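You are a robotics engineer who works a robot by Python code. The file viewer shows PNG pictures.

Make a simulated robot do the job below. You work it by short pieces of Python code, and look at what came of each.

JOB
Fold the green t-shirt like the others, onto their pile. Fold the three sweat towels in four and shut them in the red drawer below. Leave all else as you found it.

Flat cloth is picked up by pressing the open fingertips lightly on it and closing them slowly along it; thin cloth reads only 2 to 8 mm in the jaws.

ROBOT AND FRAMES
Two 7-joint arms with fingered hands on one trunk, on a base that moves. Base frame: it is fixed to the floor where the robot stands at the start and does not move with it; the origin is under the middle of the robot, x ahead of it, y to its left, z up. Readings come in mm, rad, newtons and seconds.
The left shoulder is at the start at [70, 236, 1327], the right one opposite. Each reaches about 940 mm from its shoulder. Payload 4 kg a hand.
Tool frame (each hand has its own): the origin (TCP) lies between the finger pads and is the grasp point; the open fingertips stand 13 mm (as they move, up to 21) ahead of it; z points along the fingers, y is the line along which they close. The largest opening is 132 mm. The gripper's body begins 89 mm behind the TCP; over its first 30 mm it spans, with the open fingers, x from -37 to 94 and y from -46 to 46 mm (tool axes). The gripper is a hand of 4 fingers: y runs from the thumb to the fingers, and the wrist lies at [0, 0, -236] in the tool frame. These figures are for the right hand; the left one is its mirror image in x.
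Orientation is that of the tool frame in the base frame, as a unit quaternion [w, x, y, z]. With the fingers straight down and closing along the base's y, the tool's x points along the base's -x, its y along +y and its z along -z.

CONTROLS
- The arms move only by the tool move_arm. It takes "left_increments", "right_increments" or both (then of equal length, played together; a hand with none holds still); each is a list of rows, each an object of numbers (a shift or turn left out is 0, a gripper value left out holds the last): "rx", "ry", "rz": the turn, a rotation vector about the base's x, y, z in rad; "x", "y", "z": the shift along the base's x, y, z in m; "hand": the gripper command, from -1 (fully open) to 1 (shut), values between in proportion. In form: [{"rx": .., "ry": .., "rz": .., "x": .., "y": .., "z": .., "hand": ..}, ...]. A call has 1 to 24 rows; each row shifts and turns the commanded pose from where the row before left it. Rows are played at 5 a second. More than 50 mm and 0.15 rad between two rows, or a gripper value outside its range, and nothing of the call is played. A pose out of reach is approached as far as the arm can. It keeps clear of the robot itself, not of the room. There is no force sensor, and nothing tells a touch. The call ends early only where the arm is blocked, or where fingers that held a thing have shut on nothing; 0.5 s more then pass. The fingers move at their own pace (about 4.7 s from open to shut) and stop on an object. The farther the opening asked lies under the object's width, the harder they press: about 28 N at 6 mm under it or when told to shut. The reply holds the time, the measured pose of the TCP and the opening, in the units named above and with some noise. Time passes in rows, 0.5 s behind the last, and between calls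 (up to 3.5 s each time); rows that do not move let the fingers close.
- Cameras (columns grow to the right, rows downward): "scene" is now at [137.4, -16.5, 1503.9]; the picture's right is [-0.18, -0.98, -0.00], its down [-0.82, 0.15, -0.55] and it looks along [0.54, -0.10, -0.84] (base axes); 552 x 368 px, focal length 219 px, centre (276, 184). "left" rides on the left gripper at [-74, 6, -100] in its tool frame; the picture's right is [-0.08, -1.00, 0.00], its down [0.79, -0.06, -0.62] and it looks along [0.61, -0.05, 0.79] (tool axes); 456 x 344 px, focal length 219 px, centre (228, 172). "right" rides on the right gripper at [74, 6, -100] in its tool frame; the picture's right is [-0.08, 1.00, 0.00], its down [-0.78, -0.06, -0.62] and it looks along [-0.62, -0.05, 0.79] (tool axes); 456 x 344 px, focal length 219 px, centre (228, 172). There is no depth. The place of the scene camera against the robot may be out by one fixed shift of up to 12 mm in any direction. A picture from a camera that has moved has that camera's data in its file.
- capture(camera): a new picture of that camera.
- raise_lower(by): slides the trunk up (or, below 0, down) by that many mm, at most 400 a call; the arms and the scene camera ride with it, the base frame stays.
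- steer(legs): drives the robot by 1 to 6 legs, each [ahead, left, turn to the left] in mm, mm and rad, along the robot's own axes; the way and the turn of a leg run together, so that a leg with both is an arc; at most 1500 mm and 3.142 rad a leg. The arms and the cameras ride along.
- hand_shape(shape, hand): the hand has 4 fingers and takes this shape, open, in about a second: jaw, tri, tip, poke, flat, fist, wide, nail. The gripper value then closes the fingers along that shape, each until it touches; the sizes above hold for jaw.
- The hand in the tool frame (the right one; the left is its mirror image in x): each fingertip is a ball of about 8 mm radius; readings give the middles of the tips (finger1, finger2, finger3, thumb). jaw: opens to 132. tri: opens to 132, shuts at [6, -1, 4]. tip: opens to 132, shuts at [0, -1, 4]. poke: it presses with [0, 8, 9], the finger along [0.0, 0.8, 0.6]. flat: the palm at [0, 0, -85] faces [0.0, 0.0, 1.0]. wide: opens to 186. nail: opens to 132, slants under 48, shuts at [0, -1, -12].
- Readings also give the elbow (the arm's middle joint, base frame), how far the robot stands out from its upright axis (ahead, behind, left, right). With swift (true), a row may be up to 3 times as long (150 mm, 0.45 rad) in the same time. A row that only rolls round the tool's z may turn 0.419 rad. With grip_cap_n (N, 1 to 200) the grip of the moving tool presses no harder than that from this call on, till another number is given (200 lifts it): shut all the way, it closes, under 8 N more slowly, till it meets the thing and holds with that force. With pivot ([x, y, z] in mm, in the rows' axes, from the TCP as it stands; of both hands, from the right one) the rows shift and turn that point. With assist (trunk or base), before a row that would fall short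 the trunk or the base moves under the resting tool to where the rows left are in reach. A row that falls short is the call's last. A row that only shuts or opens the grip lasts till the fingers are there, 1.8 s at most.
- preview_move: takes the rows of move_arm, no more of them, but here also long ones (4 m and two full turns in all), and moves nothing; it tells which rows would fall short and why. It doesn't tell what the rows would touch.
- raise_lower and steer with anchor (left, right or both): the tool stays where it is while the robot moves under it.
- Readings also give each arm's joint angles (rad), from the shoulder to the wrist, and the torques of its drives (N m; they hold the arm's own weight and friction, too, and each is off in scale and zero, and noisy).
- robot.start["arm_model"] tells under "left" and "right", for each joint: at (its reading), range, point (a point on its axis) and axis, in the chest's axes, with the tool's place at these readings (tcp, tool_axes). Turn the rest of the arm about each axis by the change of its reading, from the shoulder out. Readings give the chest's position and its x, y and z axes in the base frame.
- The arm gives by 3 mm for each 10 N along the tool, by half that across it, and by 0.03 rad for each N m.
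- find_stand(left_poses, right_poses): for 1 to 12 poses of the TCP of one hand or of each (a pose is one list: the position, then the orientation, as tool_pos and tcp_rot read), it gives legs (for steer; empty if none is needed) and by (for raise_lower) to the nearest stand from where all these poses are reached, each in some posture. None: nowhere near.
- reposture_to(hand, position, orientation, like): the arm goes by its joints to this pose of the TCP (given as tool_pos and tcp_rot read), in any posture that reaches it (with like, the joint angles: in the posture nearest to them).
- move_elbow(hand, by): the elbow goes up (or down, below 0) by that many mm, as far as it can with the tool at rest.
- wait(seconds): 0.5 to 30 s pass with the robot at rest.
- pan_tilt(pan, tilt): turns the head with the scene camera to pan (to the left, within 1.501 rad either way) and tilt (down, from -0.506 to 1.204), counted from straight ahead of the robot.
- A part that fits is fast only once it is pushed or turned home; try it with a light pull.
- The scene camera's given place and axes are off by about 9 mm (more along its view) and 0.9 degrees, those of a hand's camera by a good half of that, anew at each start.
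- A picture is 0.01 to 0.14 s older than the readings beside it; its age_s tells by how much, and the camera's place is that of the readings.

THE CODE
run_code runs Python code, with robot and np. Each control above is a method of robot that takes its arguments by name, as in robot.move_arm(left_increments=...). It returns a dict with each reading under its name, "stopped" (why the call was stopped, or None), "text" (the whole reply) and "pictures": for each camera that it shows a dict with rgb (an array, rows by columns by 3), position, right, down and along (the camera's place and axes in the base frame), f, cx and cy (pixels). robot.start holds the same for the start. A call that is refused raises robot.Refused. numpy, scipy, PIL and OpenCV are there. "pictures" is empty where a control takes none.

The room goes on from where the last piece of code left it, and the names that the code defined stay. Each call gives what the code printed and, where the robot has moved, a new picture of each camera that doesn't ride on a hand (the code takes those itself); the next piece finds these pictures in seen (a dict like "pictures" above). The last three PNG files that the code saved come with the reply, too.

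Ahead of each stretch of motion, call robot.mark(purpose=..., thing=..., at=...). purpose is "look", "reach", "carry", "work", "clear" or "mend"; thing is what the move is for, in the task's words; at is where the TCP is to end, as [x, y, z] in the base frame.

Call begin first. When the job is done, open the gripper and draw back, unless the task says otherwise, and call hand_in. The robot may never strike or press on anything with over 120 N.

Request:
begin()

```text
The code runs in /workdir/runs/start0.
time_s: 0.0
left_tool_pos: [471.1, 121.2, 866.0]
left_tcp_rot: [0.002, 0.0, 1.0, -0.002]
left_gripper_width: 131.9
left_shape: jaw
left_fingertips: [[-23.1, 74.2, 4.6], [0.6, 73.5, 4.7], [22.7, 74.1, 5.1], [-0.7, -75.8, 3.9]]
left_joint angles: [0.129, 0.01, -0.333, 1.873, 0.134, -1.986, 1.778]
left_joint torques: [10.81, -1.75, 0.18, 7.27, -0.13, 0.02, 0.09]
left_elbow: [143.9, 228.9, 986.1]
right_tool_pos: [491.0, -259.3, 882.2]
right_tcp_rot: [0.0, 0.003, 1.0, 0.002]
right_gripper_width: 131.9
right_shape: jaw
right_fingertips: [[23.1, 74.0, 5.1], [-0.2, 74.3, 4.6], [-23.4, 73.4, 4.8], [0.2, -75.4, 3.7]]
right_joint angles: [1.487, 0.822, -1.871, 1.785, -1.223, -0.133, 0.955]
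right_joint torques: [19.06, 0.08, 8.26, 0.35, -0.38, -0.04, 0.02]
right_elbow: [326.9, -469.0, 1296.0]
trunk travel left (down, up): [-806.0, 134.0]
robot x, y, heading: [-2.0, -2.2, -0.001]
stands out: [570.0, 290.0, 300.0, 550.0]
chest position: [4.3, -1.2, 1326.5]
chest axes: [[1.0, 0.0, -0.0031], [0.0, 1.0, 0.0009], [0.0031, -0.0009, 1.0]]
head pan, tilt: [-0.182, 0.988]
at 0 s; pictures: scene
```

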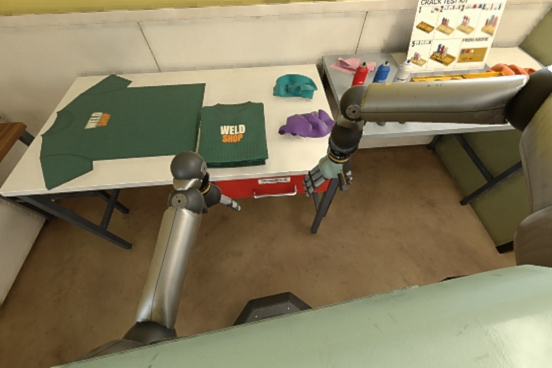

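```python
from PIL import Image
import json
print({k:v for k,v in robot.start.items() if k not in('pictures','text')})
def save(p,name,s=2):
    im=Image.fromarray(p['rgb']); im=im.resize((im.width*s,im.height*s),Image.LANCZOS); im.save(name)
for c,s in [('scene',3),('left',2),('right',2)]:
    r=robot.capture(camera=c)
    p=r['pictures'][c]
    print({k:v for k,v in p.items() if k!='rgb'})
    save(p,c+'.png',s)
print([x for x in dir(robot) if not x.startswith('_')])
```

```text
{'stopped': None, 'time_s': 0.0, 'left_tool_pos': [471.1, 121.2, 866.0], 'left_tcp_rot': [0.002, 0.0, 1.0, -0.002], 'left_gripper_width': 131.9, 'left_shape': 'jaw', 'left_fingertips': [[-23.1, 74.2, 4.6], [0.6, 73.5, 4.7], [22.7, 74.1, 5.1], [-0.7, -75.8, 3.9]], 'left_joint angles': [0.129, 0.01, -0.333, 1.873, 0.134, -1.986, 1.778], 'left_joint torques': [10.81, -1.75, 0.18, 7.27, -0.13, 0.02, 0.09], 'left_elbow': [143.9, 228.9, 986.1], 'right_tool_pos': [491.0, -259.3, 882.2], 'right_tcp_rot': [0.0, 0.003, 1.0, 0.002], 'right_gripper_width': 131.9, 'right_shape': 'jaw', 'right_fingertips': [[23.1, 74.0, 5.1], [-0.2, 74.3, 4.6], [-23.4, 73.4, 4.8], [0.2, -75.4, 3.7]], 'right_joint angles': [1.487, 0.822, -1.871, 1.785, -1.223, -0.133, 0.955], 'right_joint torques': [19.06, 0.08, 8.26, 0.35, -0.38, -0.04, 0.02], 'right_elbow': [326.9, -469.0, 1296.0], 'trunk travel left (down, up)': [-806.0, 134.0], 'robot x, y, heading': [-2.0, -2.2, -0.001], 'stands out': [570.0, 290.0, 300.0, 550.0], 'chest position': [4.3, -1.2, 1326.5], 'chest axes': [[1.0, 0.0, -0.0031], [0.0, 1.0, 0.0009], [0.0031, -0.0009, 1.0]], 'head pan, tilt': [-0.182, 0.988], 'arm_model': {'left': {'at': [0.1295, 0.011, -0.33423, 1.87274, 0.13439, -1.98671, 1.77814], 'range': [[-1.15192, 2.96706], [-0.40143, 2.56563], [-2.56563,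 2.56563], [0.03491, 2.51327], [-1.46608, 1.46608], [-2.00713, 2.00713], [-3.00197, 3.00197]], 'point': [[65.9, 163.4, 0.3], [65.9, 236.7, 0.3], [79.7, 237.7, -103.0], [141.2, 229.9, -340.2], [393.5, 138.6, -253.6], [463.4, 124.0, -221.1], [464.0, 123.7, -276.1]], 'axis': [[0.0, -1.0, 0.0009], [0.9912, 0.0001, 0.1323], [-0.1323, -0.0101, 0.9912], [-0.3238, -0.9447, -0.0529], [-0.4049, 0.0878, 0.9101], [-0.2063, -0.9785, 0.0026], [-0.0105, 0.0049, 0.9999]], 'slides': [False, False, False, False, False, False, False], 'tcp': [465.9, 122.8, -457.4], 'tool_axes': [[-0.9999, 0.0004, -0.0105], [0.0005, 1.0, -0.0049], [0.0105, -0.0049, -0.9999]]}, 'right': {'at': [1.48632, 0.82153, -1.87012, 1.78617, -1.22365, -0.13317, 0.95557], 'range': [[-1.15192, 2.96706], [-0.40143, 2.56563], [-2.56563, 2.56563], [0.03491, 2.51327], [-1.46608, 1.46608], [-2.00713, 2.00713], [-3.00197, 3.00197]], 'point': [[65.9, -161.1, 0.6], [65.9, -234.3, 0.7], [136.6, -310.6, -5.0], [322.8, -468.3, -29.4], [491.8, -264.5, -126.3], [483.9, -258.2, -204.1], [484.2, -258.1, -259.1]], 'axis': [[0.0, -1.0, 0.0009], [-0.0813, -0.0009, -0.9967], [0.6788, -0.7323, -0.0547], [0.2929, 0.2017, 0.9346], [0.807, -0.5763, -0.1286], [0.5818, 0.8133, 0.0062], [0.0071, 0.0026, -1.0]], 'slides': [False, False, False, False, False, False, False], 'tcp': [485.5, -257.6, -440.5], 'tool_axes': [[-1.0, 0.0057, -0.007], [0.0056, 1.0, 0.0026], [0.0071, 0.0026, -1.0]]}}}
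{'position': array([ 137.4,  -16.5, 1503.9]), 'right': array([-1.803e-01, -9.836e-01, -3.000e-04]), 'down': array([-0.8227,  0.151 , -0.548 ]), 'along': array([ 0.5391, -0.0986, -0.8365]), 'f': 219.2, 'cx': 276.0, 'cy': 184.0, 'age_s': 0.121}
{'position': array([545.1, 127. , 966.3]), 'right': array([ 0.0762, -0.997 ,  0.004 ]), 'down': array([-0.7883, -0.0578,  0.6126]), 'along': array([-0.6106, -0.0498, -0.7903]), 'f': 219.4, 'cx': 228.0, 'cy': 172.0, 'age_s': 0.115}
{'position': array([ 417.6, -253.4,  981. ]), 'right': array([0.0836, 0.9965, 0.0042]), 'down': array([ 0.7835, -0.0683,  0.6176]), 'along': array([ 0.6158, -0.0484, -0.7864]), 'f': 219.4, 'cx': 228.0, 'cy': 172.0, 'age_s': 0.117}
['Refused', 'start']
at 0 s; pictures: scene.png, left.png, right.png
```

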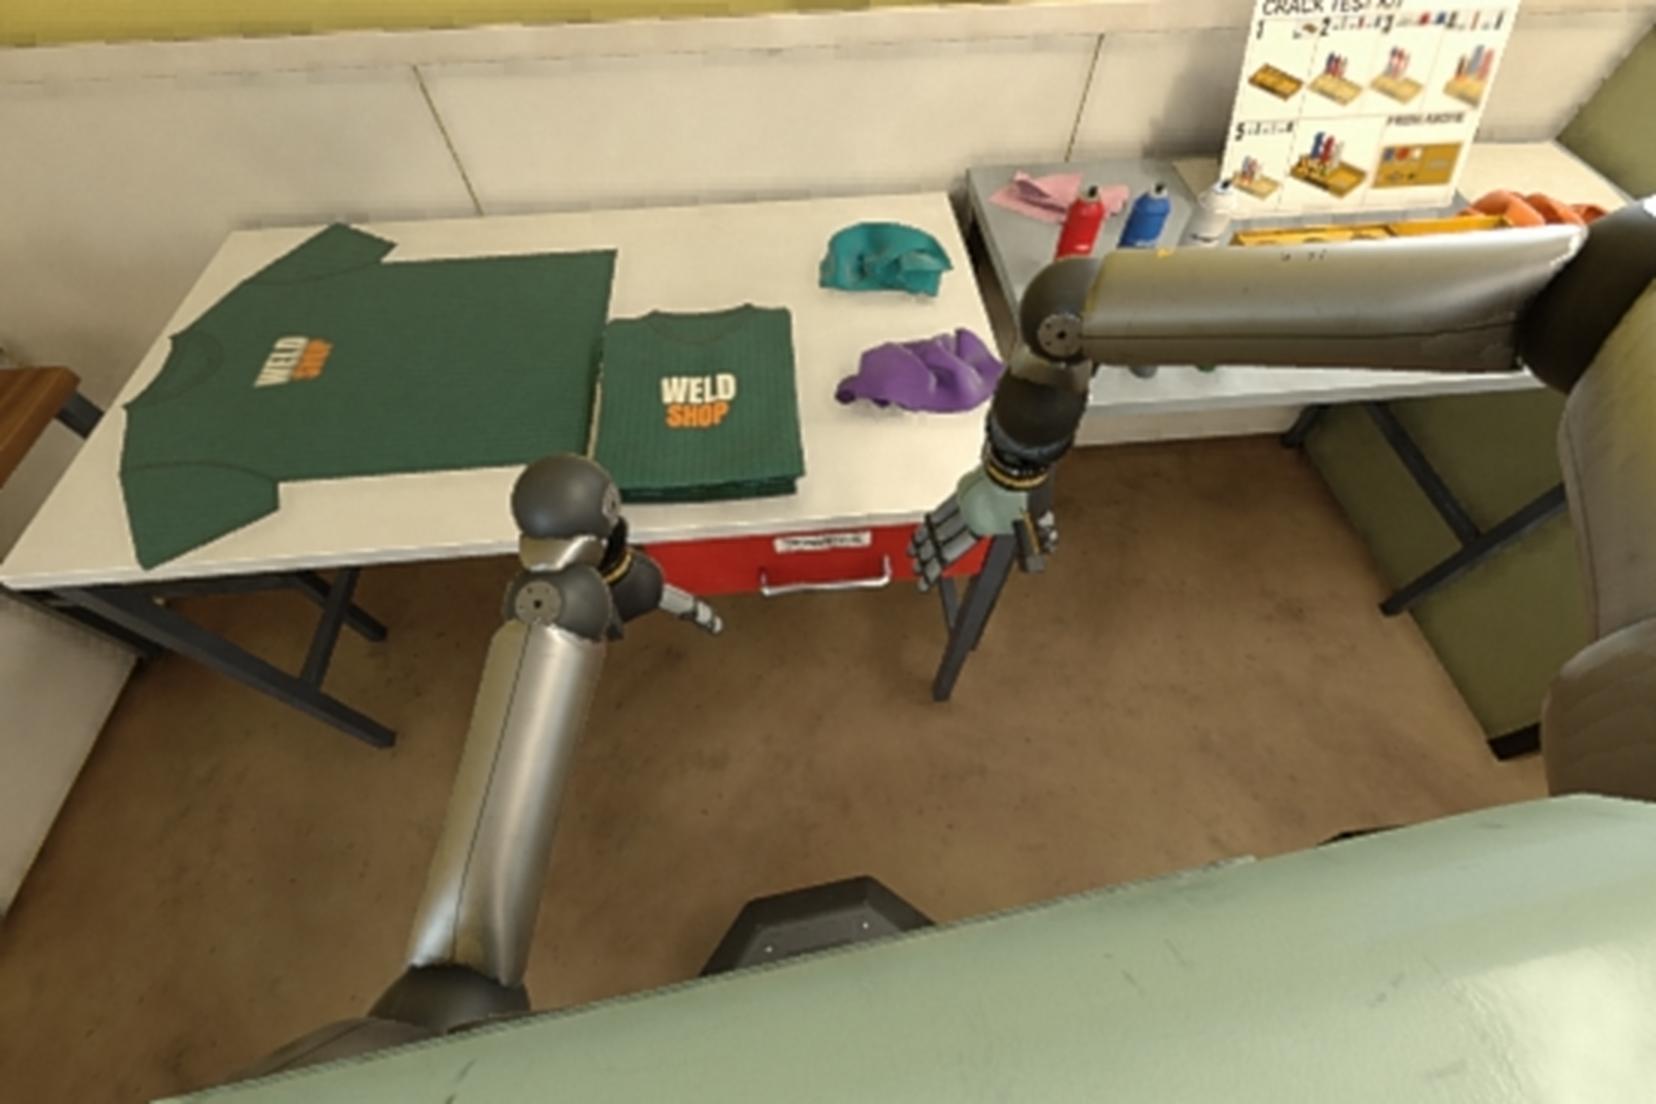

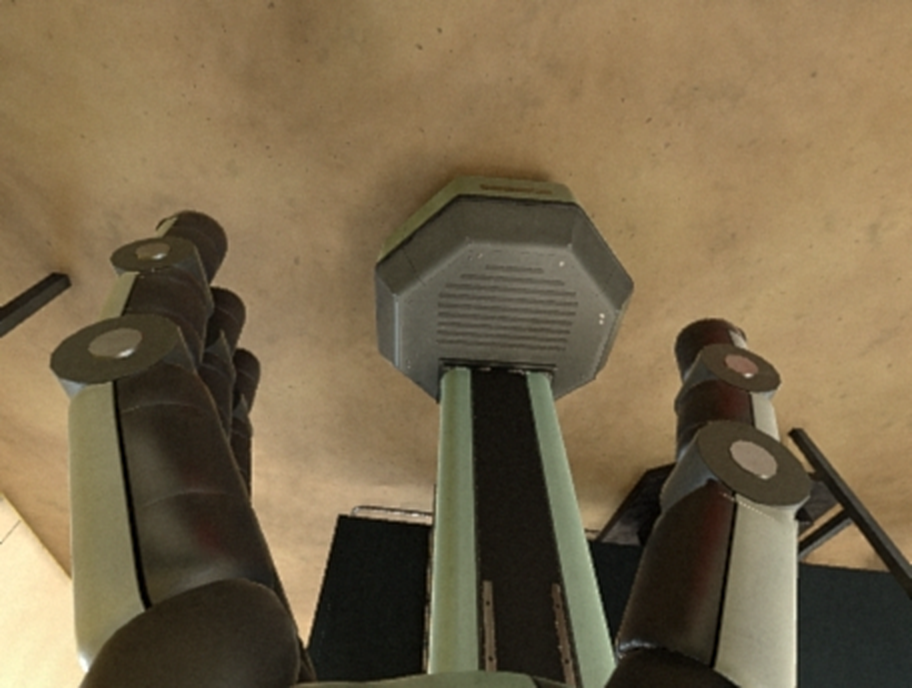

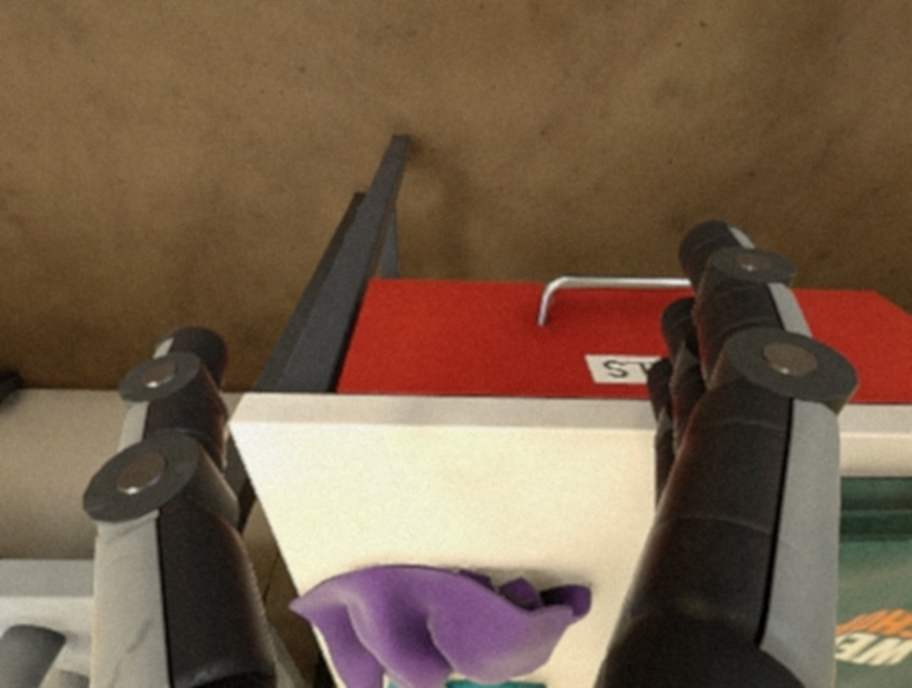

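```python
P={}
P['s0']=robot.capture(camera='scene')['pictures']['scene']
P['r0']=robot.capture(camera='right')['pictures']['right']
robot.mark(purpose='look',thing='the third sweat towel',at=[491,-259,882])
r=robot.pan_tilt(pan=-0.9,tilt=0.65)
print(r['text'][-300:])
P['s1']=robot.capture(camera='scene')['pictures']['scene']; save(P['s1'],'a.png',3)
r=robot.pan_tilt(pan=0.7,tilt=0.75)
P['s2']=robot.capture(camera='scene')['pictures']['scene']; save(P['s2'],'b.png',3)
```

```text
: [326.9, -469.0, 1296.0]
trunk travel left (down, up): [-806.0, 134.0]
robot x, y, heading: [-2.0, -2.2, -0.001]
stands out: [570.0, 290.0, 300.0, 550.0]
chest position: [4.3, -1.2, 1326.5]
chest axes: [[1.0, 0.0, -0.0031], [0.0, 1.0, 0.0009], [0.0031, -0.0009, 1.0]]
head pan, tilt: [-0.901, 0.649]
at 4 s; pictures: scene, a.png, b.png
```

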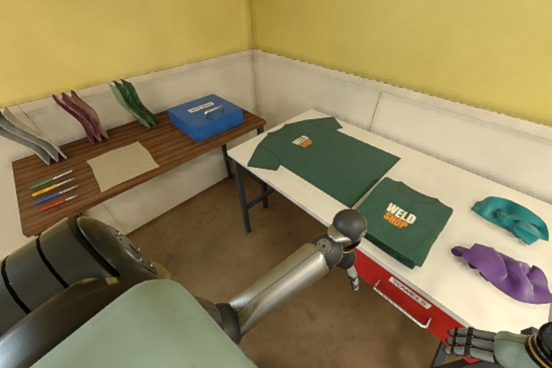

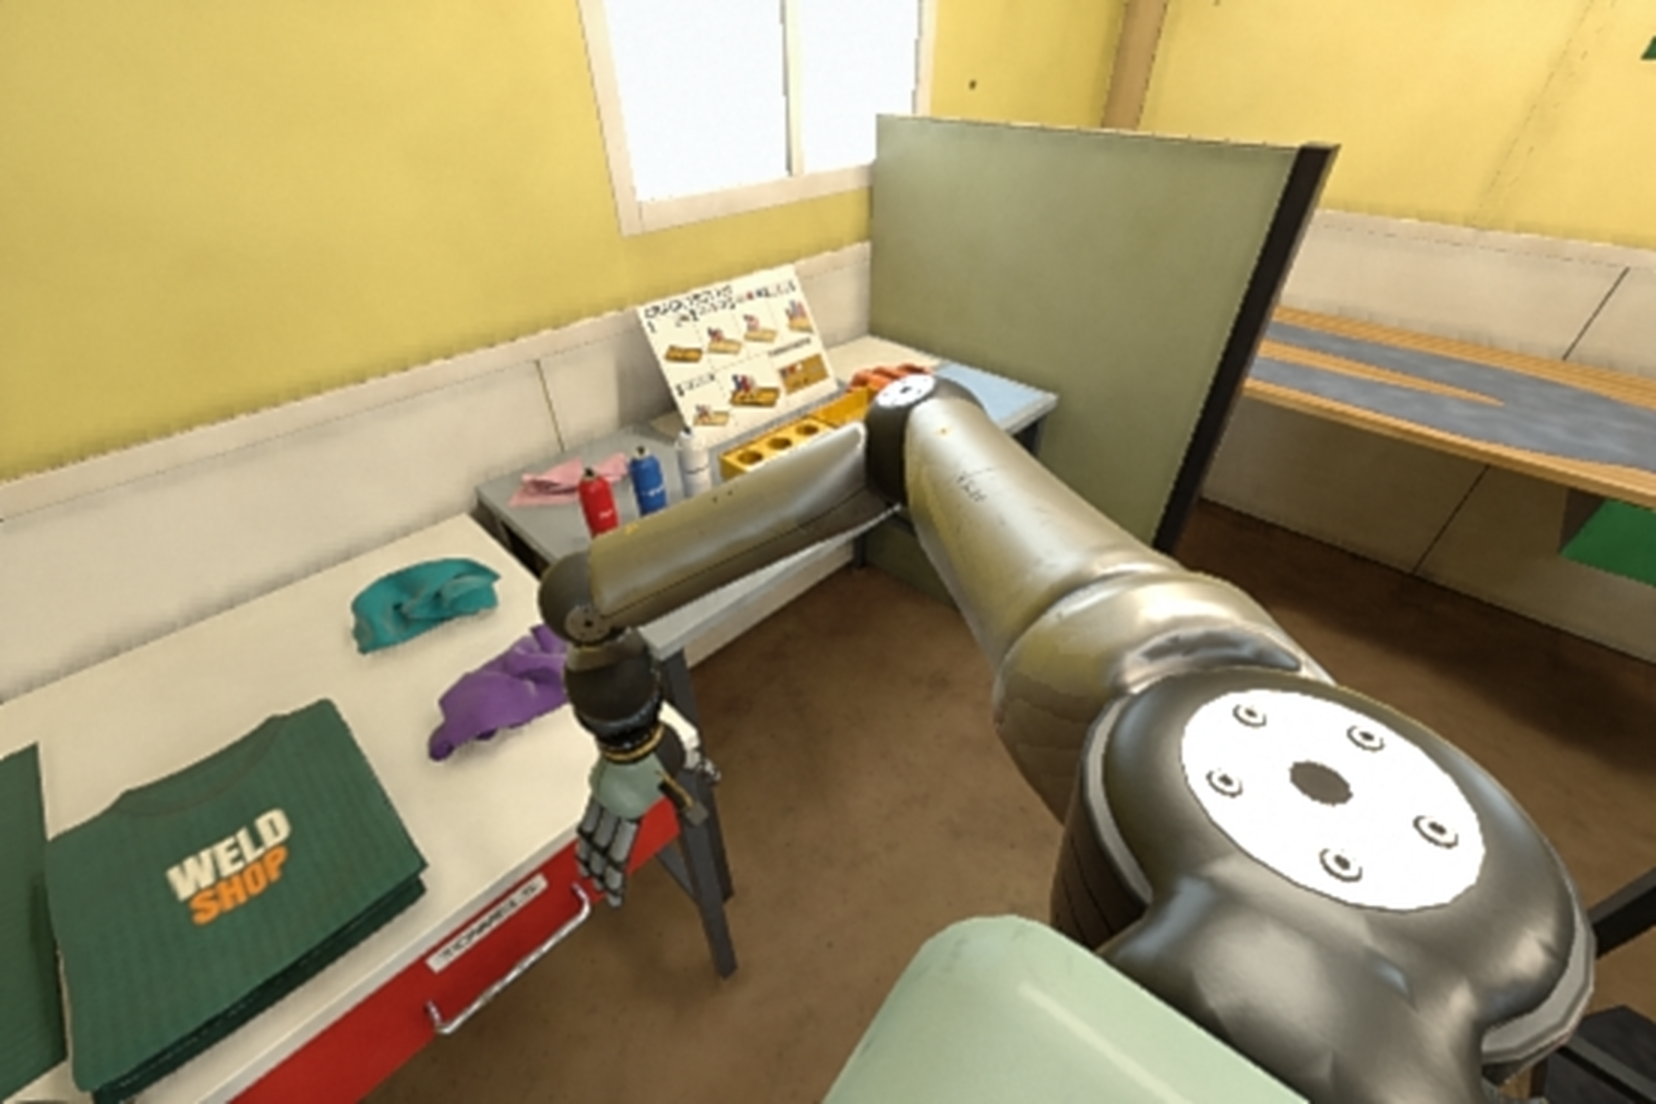

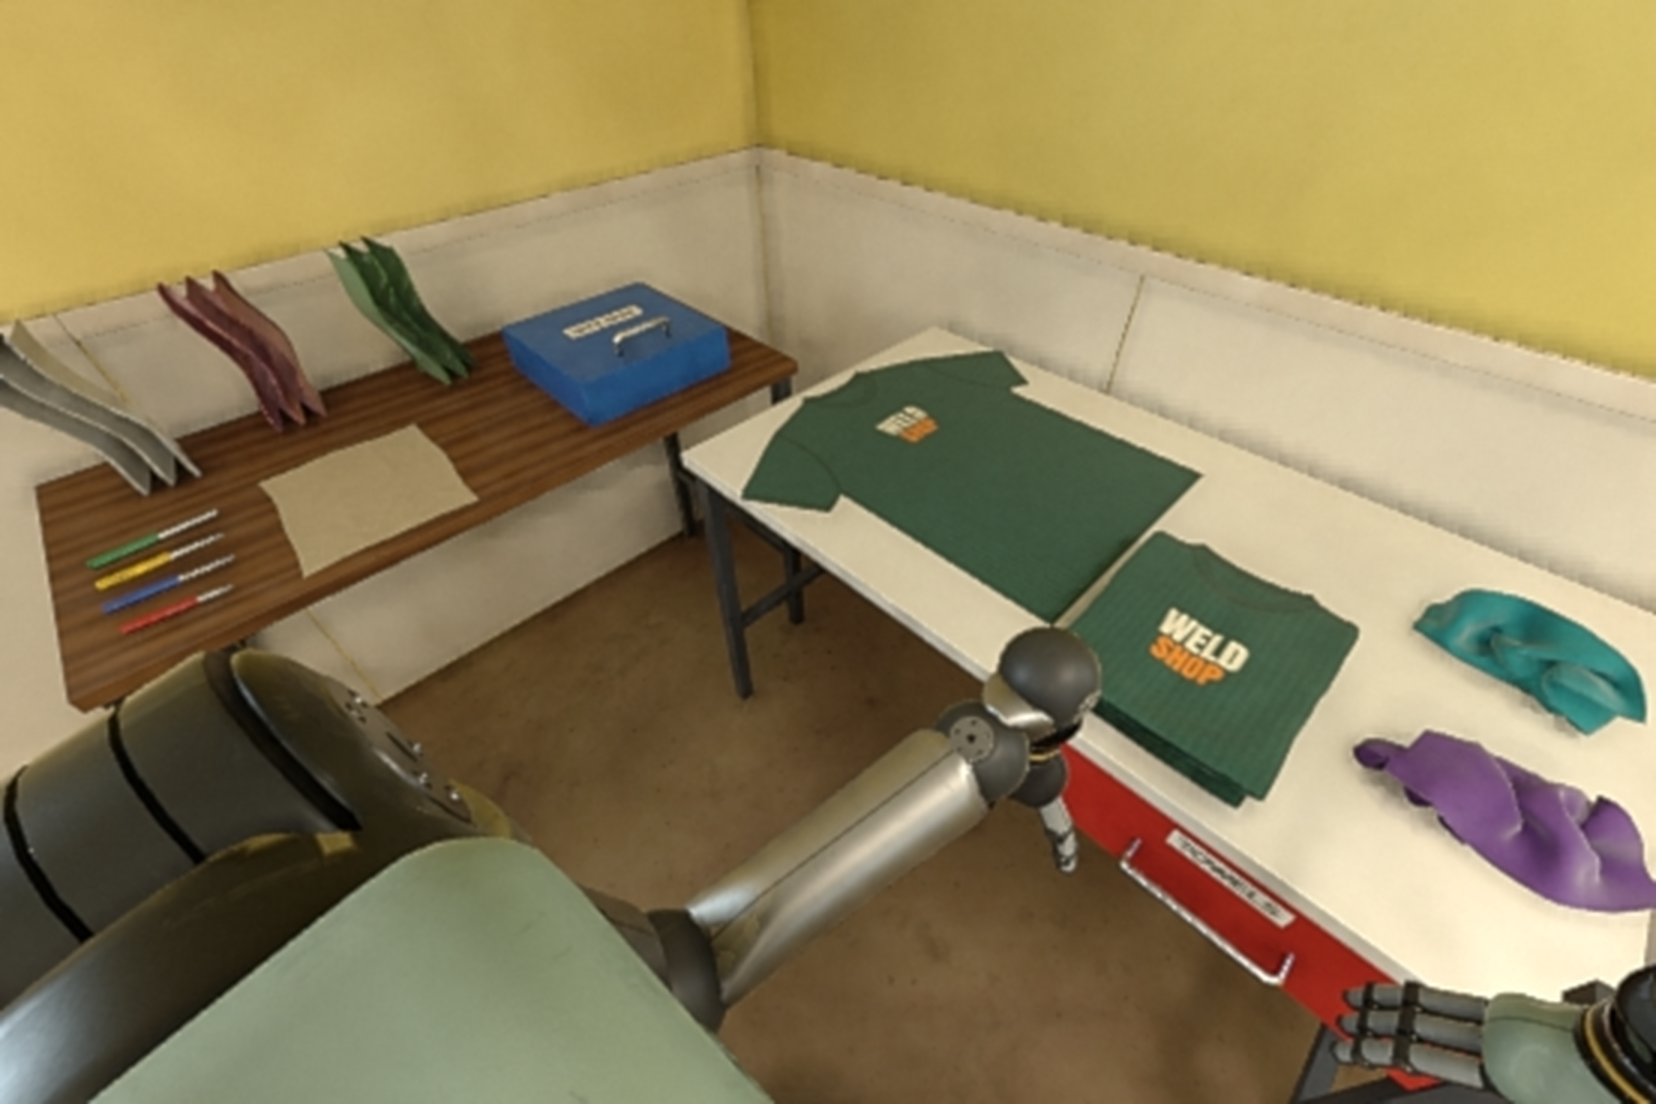

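```python
def ray(p,u,v,s=1):
    u=(u+0.5)/s-0.5 if s!=1 else u; v=(v+0.5)/s-0.5 if s!=1 else v
    d=np.array(p['along'])+np.array(p['right'])*(u-p['cx']+0.5)/p['f']+np.array(p['down'])*(v-p['cy']+0.5)/p['f']
    return np.array(p['position'],float),d/np.linalg.norm(d)
def onz(p,u,v,z,s=1):
    o,d=ray(p,u,v,s); return o+d*(z-o[2])/d[2]
def tri(*obs):
    A=np.zeros((3,3));b=np.zeros(3);R=[]
    for p,u,v,s in obs:
        o,d=ray(p,u,v,s);M=np.eye(3)-np.outer(d,d);A+=M;b+=M@o;R.append((o,M))
    x=np.linalg.solve(A,b); return x.round(1),[round(float(np.linalg.norm(M@(x-o))),1) for o,M in R]
def proj(p,X):
    d=np.array(X,float)-p['position']; z=d@p['along']
    return np.array([p['cx']-0.5+p['f']*(d@p['right'])/z,p['cy']-0.5+p['f']*(d@p['down'])/z])
np.set_printoptions(suppress=True,precision=3,linewidth=150)
s0,r0,s1,s2=P['s0'],P['r0'],P['s1'],P['s2']
print('purple tip',tri((s0,837,393,3),(r0,590,600,2),(s2,1353,748,3),(s1,430,748,3)))
print('handle post R',tri((s0,887,558,3),(r0,541,323,2),(s2,1290,955,3),(s1,577,885,3)))
print('drawer BR',tri((s0,980,572,3),(r0,370,279,2)))
print('label TR/BR',tri((s0,870,547,3),(r0,585,354,2)))
print('purple right tip',tri((s0,1003,367,3),(r0,290,606,2)))
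for z in (700,720,740,760,780):
    print(z,onz(r0,230,421,z,2),onz(r0,900,434,z,2),onz(s0,0,572,z,3),onz(s0,900,512,z,3),onz(s0,947,192,z,3),onz(s0,232,232,z,3))
print('floor leg', onz(s0,940,700,0,3), onz(r0,400,135,0,2))
def crop(p,box,name,s=6):
    im=Image.fromarray(p['rgb']).crop(box); im=im.resize((im.width*s,im.height*s),Image.BICUBIC); im.save(name)
crop(s0,(310,30,552,130),'a.png',6)
crop(s1,(150,90,370,220),'b.png',6)
```

```text
purple tip (array([ 864.2, -164.7,  804.7]), [1.8, 3.8, 12.4, 12.8])
handle post R (array([ 646.6, -199.6,  666.7]), [2.7, 3.6, 11.5, 14.4])
drawer BR (array([ 622.6, -350.1,  617.6]), [3.9, 3.9])
label TR/BR (array([ 640.2, -170.5,  719.7]), [0.8, 0.8])
purple right tip (array([ 886.6, -448.2,  793.8]), [11.6, 11.6])
700 [ 711.726 -490.186  700.   ] [787.569 152.996 700.   ] [ 834.953 1061.233  700.   ] [ 706.24  -232.688  700.   ] [1568.768 -555.293  700.   ] [1691.791  997.228  700.   ]
720 [ 690.792 -473.333  720.   ] [761.236 124.071 720.   ] [ 817.599 1034.42   720.   ] [ 692.088 -227.309  720.   ] [1533.157 -541.888  720.   ] [1653.119  972.008  720.   ]
740 [ 669.857 -456.48   740.   ] [734.904  95.146 740.   ] [ 800.245 1007.608  740.   ] [ 677.936 -221.931  740.   ] [1497.547 -528.484  740.   ] [1614.448  946.788  740.   ]
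760 [ 648.923 -439.627  760.   ] [708.572  66.221 760.   ] [782.89  980.795 760.   ] [ 663.784 -216.552  760.   ] [1461.936 -515.079  760.   ] [1575.777  921.567  760.   ]
780 [ 627.989 -422.773  780.   ] [682.24   37.296 780.   ] [765.536 953.983 780.   ] [ 649.632 -211.174  780.   ] [1426.326 -501.675  780.   ] [1537.106  896.347  780.   ]
floor leg [ 642.414 -381.037    0.   ] [ 629.11  -382.323    0.   ]
at 4 s; pictures: a.png, b.png
```

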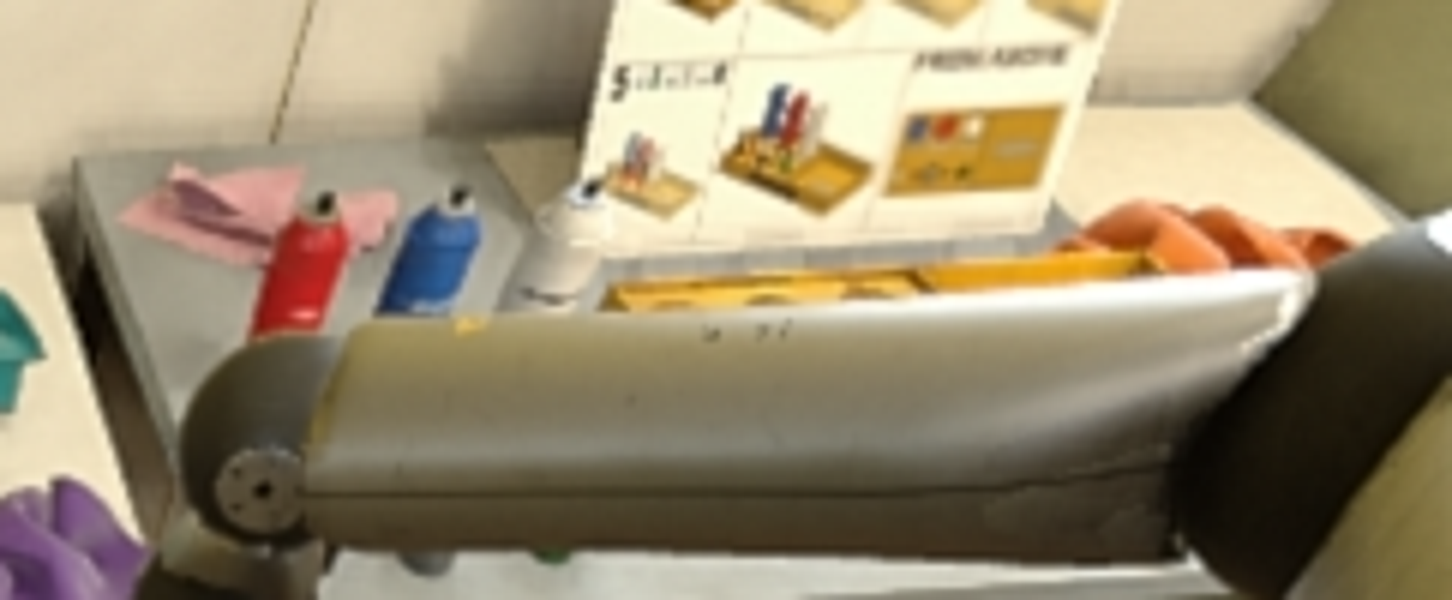

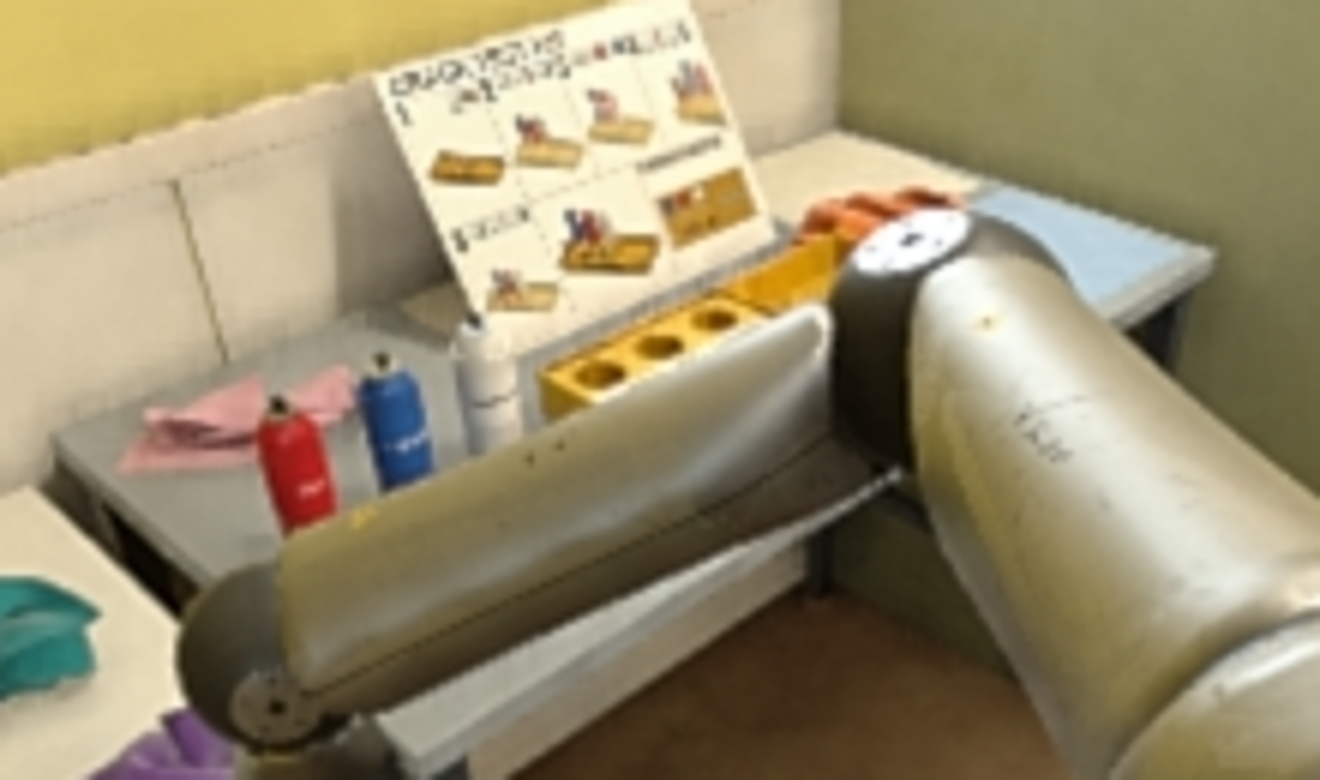

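```python
import cv2
from PIL import ImageDraw
def topdown(p,z,xr,yr,name=None,res=1.0,grid=100,T=None):
    # image: up=+x, left=+y ; T optional (origin xy, angle) table frame
    xs=np.arange(xr[1],xr[0],-res); ys=np.arange(yr[1],yr[0],-res)
    X,Y=np.meshgrid(xs,ys,indexing='ij')
    if T is not None:
        c,s=np.cos(T[2]),np.sin(T[2]); X,Y=T[0]+c*X-s*Y,T[1]+s*X+c*Y
    D=np.stack([X,Y,np.full_like(X,z)],-1)-p['position']
    zz=D@p['along']; zz=np.where(zz<1,np.nan,zz)
    u=p['cx']-0.5+p['f']*(D@p['right'])/zz; v=p['cy']-0.5+p['f']*(D@p['down'])/zz
    im=cv2.remap(p['rgb'],np.nan_to_num(u,nan=-9).astype('f4'),np.nan_to_num(v,nan=-9).astype('f4'),cv2.INTER_CUBIC)
    I=Image.fromarray(im).convert('RGB')
    if grid:
        d=ImageDraw.Draw(I,'RGBA')
        for x in range(int(np.ceil(xr[0]/grid))*grid,int(xr[1])+1,grid):
            r=(xr[1]-x)/res; d.line([(0,r),(I.width,r)],fill=(255,0,0,70)); d.text((2,r+1),str(x),fill=(255,0,0,255))
        for y in range(int(np.ceil(yr[0]/grid))*grid,int(yr[1])+1,grid):
            c_=(yr[1]-y)/res; d.line([(c_,0),(c_,I.height)],fill=(255,0,0,70)); d.text((c_+2,2),str(y),fill=(255,0,0,255))
    if name: I.save(name)
    return I
topdown(s0,785,(550,1600),(-600,1100),'a.png')
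topdown(s2,785,(550,1600),(-600,1100),'b.png')
```

```text
at 4 s; pictures: a.png, b.png
```

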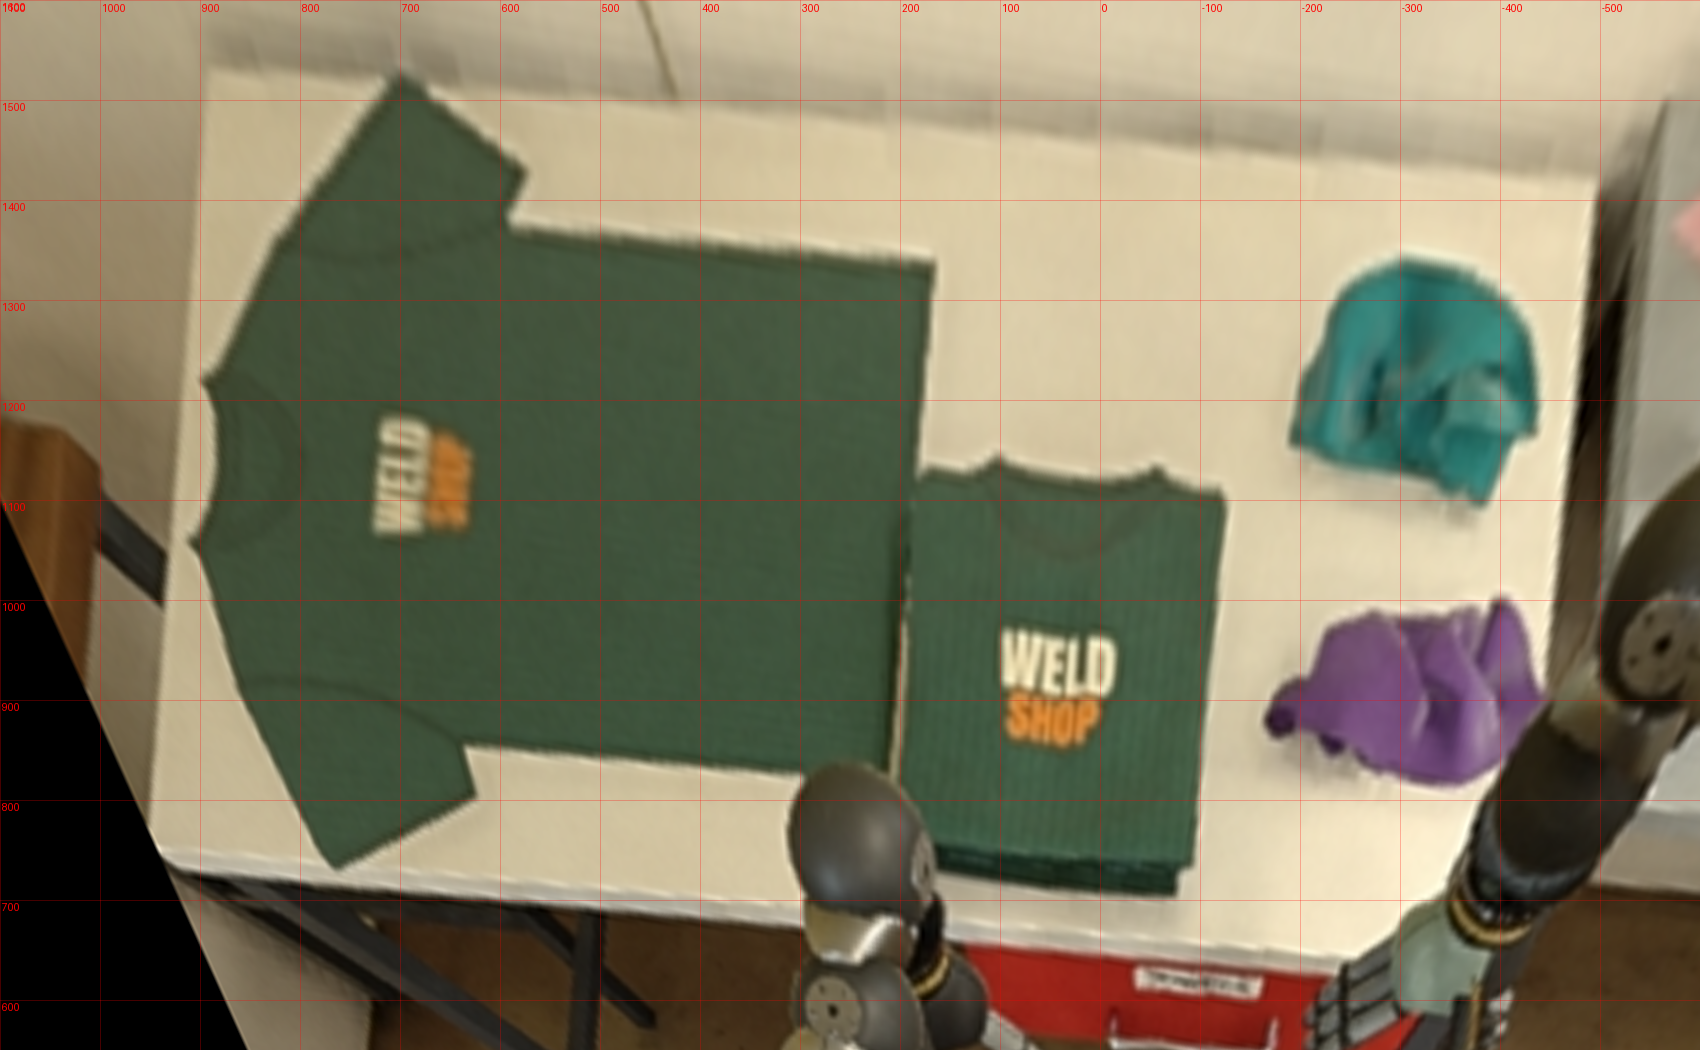

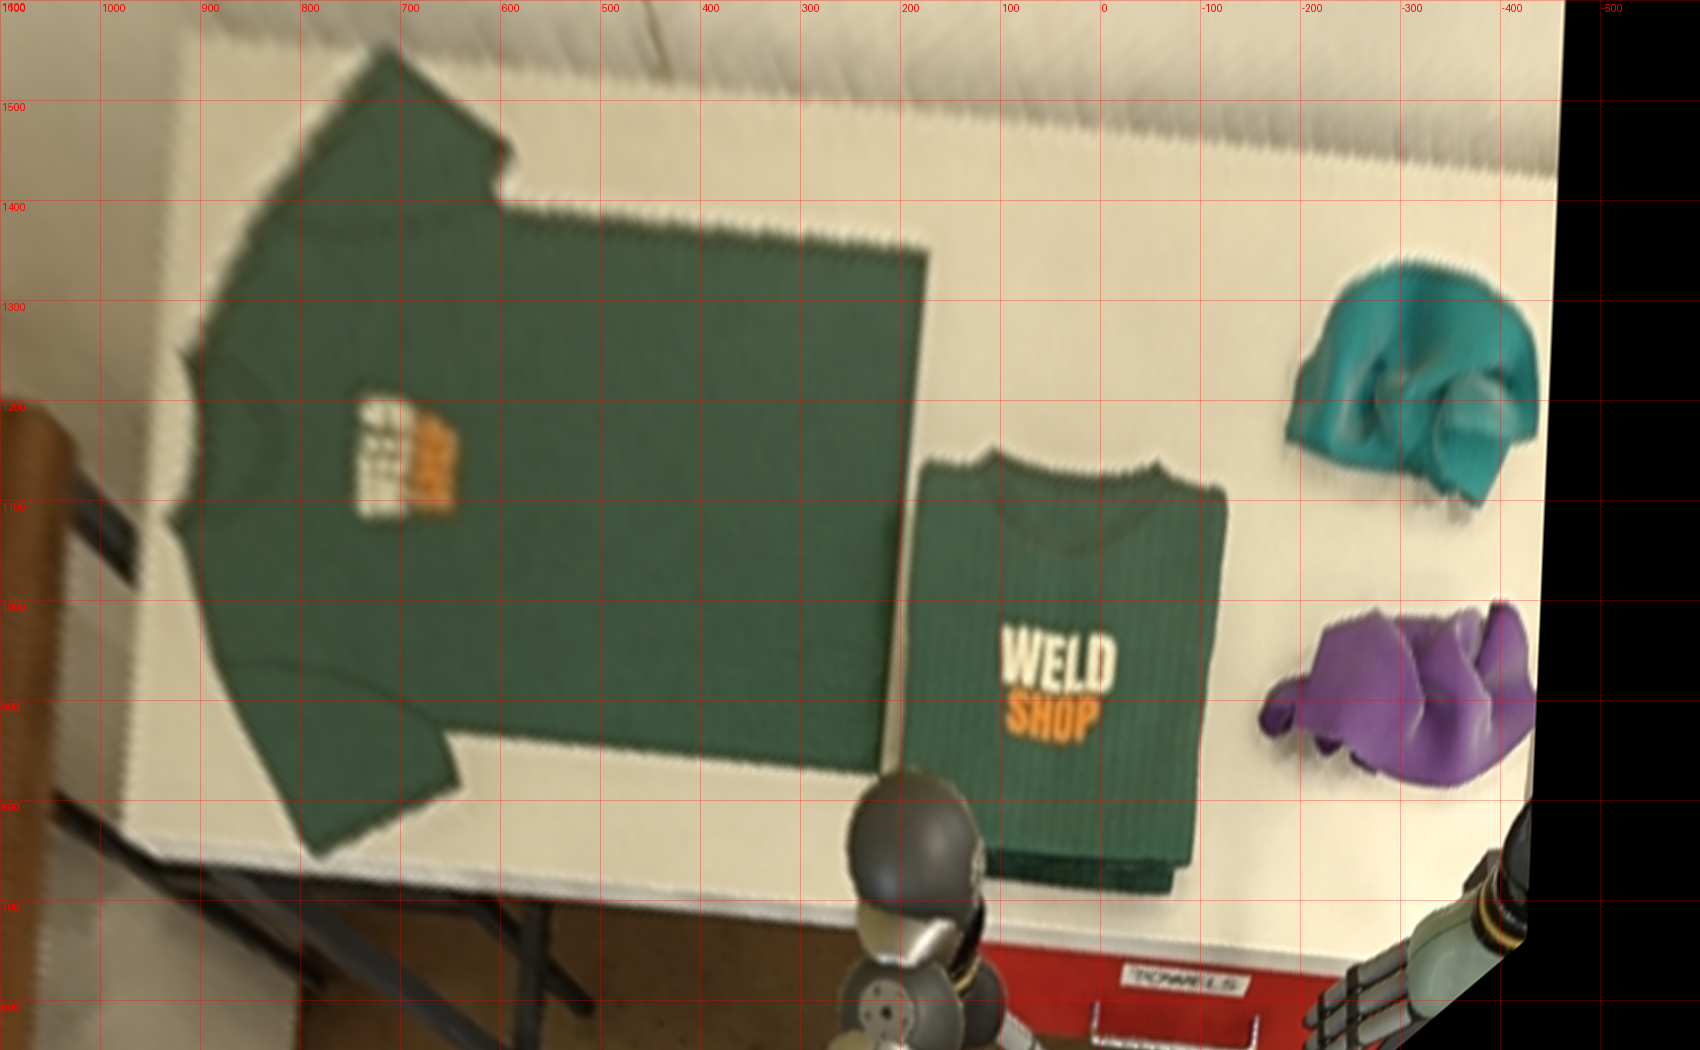

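```python
from scipy.spatial.transform import Rotation as Rot
from scipy.optimize import least_squares
def Rm(p): return np.stack([p['right'],p['down'],p['along']],1)
def matches(a,b,up=3):
    # warp b into a by pure rotation, then track
    K=lambda p:np.array([[p['f'],0,p['cx']-.5],[0,p['f'],p['cy']-.5],[0,0,1]])
    H=K(b)@Rm(b).T@Rm(a)@np.linalg.inv(K(a))
    h,w=a['rgb'].shape[:2]
    ga=cv2.cvtColor(a['rgb'],cv2.COLOR_RGB2GRAY); gb=cv2.cvtColor(b['rgb'],cv2.COLOR_RGB2GRAY)
    wb=cv2.warpPerspective(gb,H,(w,h),flags=cv2.INTER_CUBIC|cv2.WARP_INVERSE_MAP)
    m=cv2.warpPerspective(np.full_like(gb,255),H,(w,h),flags=cv2.INTER_NEAREST|cv2.WARP_INVERSE_MAP)
    m=cv2.erode(m,np.ones((21,21),'u1'))
    pts=cv2.goodFeaturesToTrack(ga,300,0.02,6,mask=m)
    out=[]
    for (x,y) in pts.reshape(-1,2):
        x=int(round(x));y=int(round(y));R=7;S=22
        if x<R+S or y<R+S or x>=w-R-S or y>=h-R-S: continue
        t=ga[y-R:y+R+1,x-R:x+R+1]; s=wb[y-R-S:y+R+S+1,x-R-S:x+R+S+1]
        c=cv2.matchTemplate(s,t,cv2.TM_CCOEFF_NORMED); _,mv,_,(i,j)=cv2.minMaxLoc(c)
        if mv<0.93 or i in(0,2*S) or j in(0,2*S): continue
        dx=.5*(c[j,i-1]-c[j,i+1])/(c[j,i-1]-2*c[j,i]+c[j,i+1]); dy=.5*(c[j-1,i]-c[j+1,i])/(c[j-1,i]-2*c[j,i]+c[j+1,i])
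        q=H@np.array([x+i-S+dx,y+j-S+dy,1]); out.append((x,y,q[0]/q[2],q[1]/q[2]))
    return np.array(out)
M=[(s0,s1,matches(s0,s1)),(s0,s2,matches(s0,s2)),(s1,s2,matches(s1,s2))]
print([len(m[2]) for m in M],[p['position'] for p in (s0,s1,s2)])
def corr(p,w,t=np.zeros(3),sh=np.zeros(3)):
    R=Rm(p); U,_,V=np.linalg.svd(R); R=U@V
    R2=R@Rot.from_rotvec(w).as_matrix()
    q=dict(p); q['right'],q['down'],q['along']=R2.T; q['position']=np.array(p['position'])+R@t+sh; return q
def res(x):
    o=[]
    for a,b,m in M:
        A=corr(a,x[:3]);B=corr(b,x[:3])
        for u,v,u2,v2 in m:
            X=onz(A,u,v,785)
            if 700<X[0]<1450 and -430<X[1]<900 or False:
                pass
            oa,da=ray(A,u,v); ob,db=ray(B,u2,v2)
            n=np.cross(ob-oa,da); n/=np.linalg.norm(n)
            o.append(219*(n@db))
    return np.array(o)
print(np.median(np.abs(res(np.zeros(3)))))
f=least_squares(res,np.zeros(3),loss='soft_l1',f_scale=0.3); print(f.x,np.degrees(f.x),np.median(np.abs(f.fun)))
J=f.jac; print(np.degrees(np.sqrt(np.diag(np.linalg.inv(J.T@J)))*0.3))
```

```text
[92, 72, 2] [array([ 137.4,  -16.5, 1503.9]), array([ 121. ,  -84.9, 1536.4]), array([ 131.9,   63.8, 1526. ])]
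1.4120680638390644
[-0.015 -0.002  0.008] [-0.866 -0.141  0.467] 0.13554631677700257
[0.029 0.068 0.058]
at 4 s; pictures: none, as the robot has not moved
```

```python
Wc=f.x.copy()
def cs(p): return corr(p,Wc)
S0,S1,S2=cs(s0),cs(s1),cs(s2)
for a,b,m in M[:2]:
    A,B=cs(a),cs(b)
    pts=[]
    for u,v,u2,v2 in m:
        X,e=tri((A,u,v,1),(B,u2,v2,1))
        if 650<X[0]<1550 and -450<X[1]<950 and X[2]>700 and e[0]<1: pts.append(X)
    print(np.array(pts))
print('purple tip',tri((S0,837,393,3),(r0,590,600,2),(S2,1353,748,3),(S1,430,748,3)))
print('handle post R',tri((S0,887,558,3),(r0,541,323,2),(S2,1290,955,3),(S1,577,885,3)))
print('drawer BR',tri((S0,980,572,3),(r0,370,279,2)))
for z in (760,780,800):
    print(z,onz(r0,230,421,z,2),onz(r0,900,434,z,2),onz(S0,0,572,z,3),onz(S0,900,512,z,3),onz(S0,947,192,z,3),onz(S0,232,232,z,3))
print('floor leg', onz(S0,940,700,0,3), onz(r0,400,135,0,2))
```

```text
[[ 902.8   28.4  813.5]
 [ 914.8   90.1  814. ]
 [ 871.4   88.3  811.6]
 [ 709.2  -69.8  764.5]
 [ 873.3   23.5  803.8]
 [ 865.  -165.6  775.6]
 [1167.  -197.9  759.8]
 [ 905.2   -7.5  811. ]
 [ 894.3   54.6  820.1]
 [ 732.1  -86.8  774.2]
 [ 877.3   -3.3  801. ]
 [ 889.9 -198.5  796.3]
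 [1027.2 -113.7  820.7]
 [1073.1 -376.5  777.1]
 [ 856.5 -240.4  762.8]
 [ 841.1   88.4  799.6]
 [ 911.4 -211.9  811.6]
 [ 828.7   19.8  798.1]
 [1063.   -54.5  813.9]
 [ 655.5 -142.4  701. ]
 [1073.9   95.3  816.6]
 [ 900.7 -321.7  824.8]
 [1199.8 -198.4  774.7]
 [1199.4 -215.3  813.2]
 [ 943.4 -263.3  799.2]
 [ 837.5 -260.6  752. ]
 [ 920.8 -286.   808.2]
 [1141.3 -263.4  781. ]
 [ 857.8 -307.7  805.3]
 [ 839.4   63.   796. ]
 [1201.4 -274.5  838. ]
 [1093.4 -314.6  807.4]
 [ 804.7 -281.   788.6]
 [1059.8 -338.9  792.8]]
[[ 865.4   26.2  846.9]
 [1273.5  164.8  797.7]
 [ 873.2   84.4  850.3]
 [1382.3  558.1  796.2]
 [1044.1  903.4  786.1]
 [ 843.7   84.6  837. ]
 [ 669.3  -66.1  815.7]
 [ 840.1  632.3  785. ]
 [ 839.1   21.8  835.9]
 [ 850.5 -162.5  790.1]
 [1178.6  866.1  801.7]
 [1130.  -191.2  787.4]
 [1144.8  717.8  779.6]
 [ 858.8   -8.1  852.7]
 [1087.7  737.2  764. ]
 [ 870.8   52.4  840.9]
 [ 690.6  -82.   824.6]
 [ 809.   638.1  771.1]
 [ 834.1   -4.   841.8]
 [ 870.8 -193.9  814.4]
 [ 979.1 -108.6  857.9]
 [1146.1  665.7  789.1]
 [1026.9 -358.6  813.5]
 [ 802.1 -223.2  818.8]
 [ 806.4   83.3  833.7]
 [ 885.1 -205.4  834.6]
 [ 792.4   18.   835. ]
 [1043.7  -53.8  828.3]
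 [1521.8  677.2  762. ]
 [1094.8  698.5  770.1]
 [1045.2   91.7  837.9]
 [1108.2  614.3  799.9]
 [1074.6  639.   777.9]
 [ 878.1 -312.6  845.1]
 [1440.3  685.4  811.4]
 [ 852.3 -347.4  839. ]
 [1155.6 -190.9  805.8]
 [1199.4 -215.1  812.9]
 [1404.   395.1  821.7]
 [ 884.3 -245.2  851.3]
 [ 779.5 -240.3  814.1]
 [ 855.1 -263.4  867.1]
 [1084.  -249.3  822.7]
 [ 799.4   58.6  835.8]
 [1198.1 -273.5  840.8]
 [1023.8 -292.9  857.5]
 [ 755.5 -261.7  840.1]
 [1052.8 -336.6  797.6]
 [1074.5  880.2  790.9]
 [1029.6  123.4  843.1]
 [1407.8  590.6  801.8]
 [1127.2 -316.6  883.5]]
purple tip (array([ 843.9, -161.9,  809.3]), [3.7, 9.5, 10.4, 4.6])
handle post R (array([ 634.2, -195.5,  669.5]), [3.8, 9.2, 2.8, 4.2])
drawer BR (array([ 637.4, -360.1,  572.5]), [4.9, 4.9])
760 [ 648.923 -439.627  760.   ] [708.572  66.221 760.   ] [778.464 984.58  760.   ] [ 646.332 -210.211  760.   ] [1410.255 -500.657  760.   ] [1549.675  906.908  760.   ]
780 [ 627.989 -422.773  780.   ] [682.24   37.296 780.   ] [761.229 957.666 780.   ] [ 632.649 -205.003  780.   ] [1376.034 -487.64   780.   ] [1511.705  882.082  780.   ]
800 [ 607.055 -405.92   800.   ] [655.907   8.371 800.   ] [743.993 930.752 800.   ] [ 618.966 -199.795  800.   ] [1341.813 -474.623  800.   ] [1473.736  857.256  800.   ]
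floor leg [ 616.547 -367.569    0.   ] [ 629.11  -382.323    0.   ]
at 4 s; pictures: none, as the robot has not moved
```

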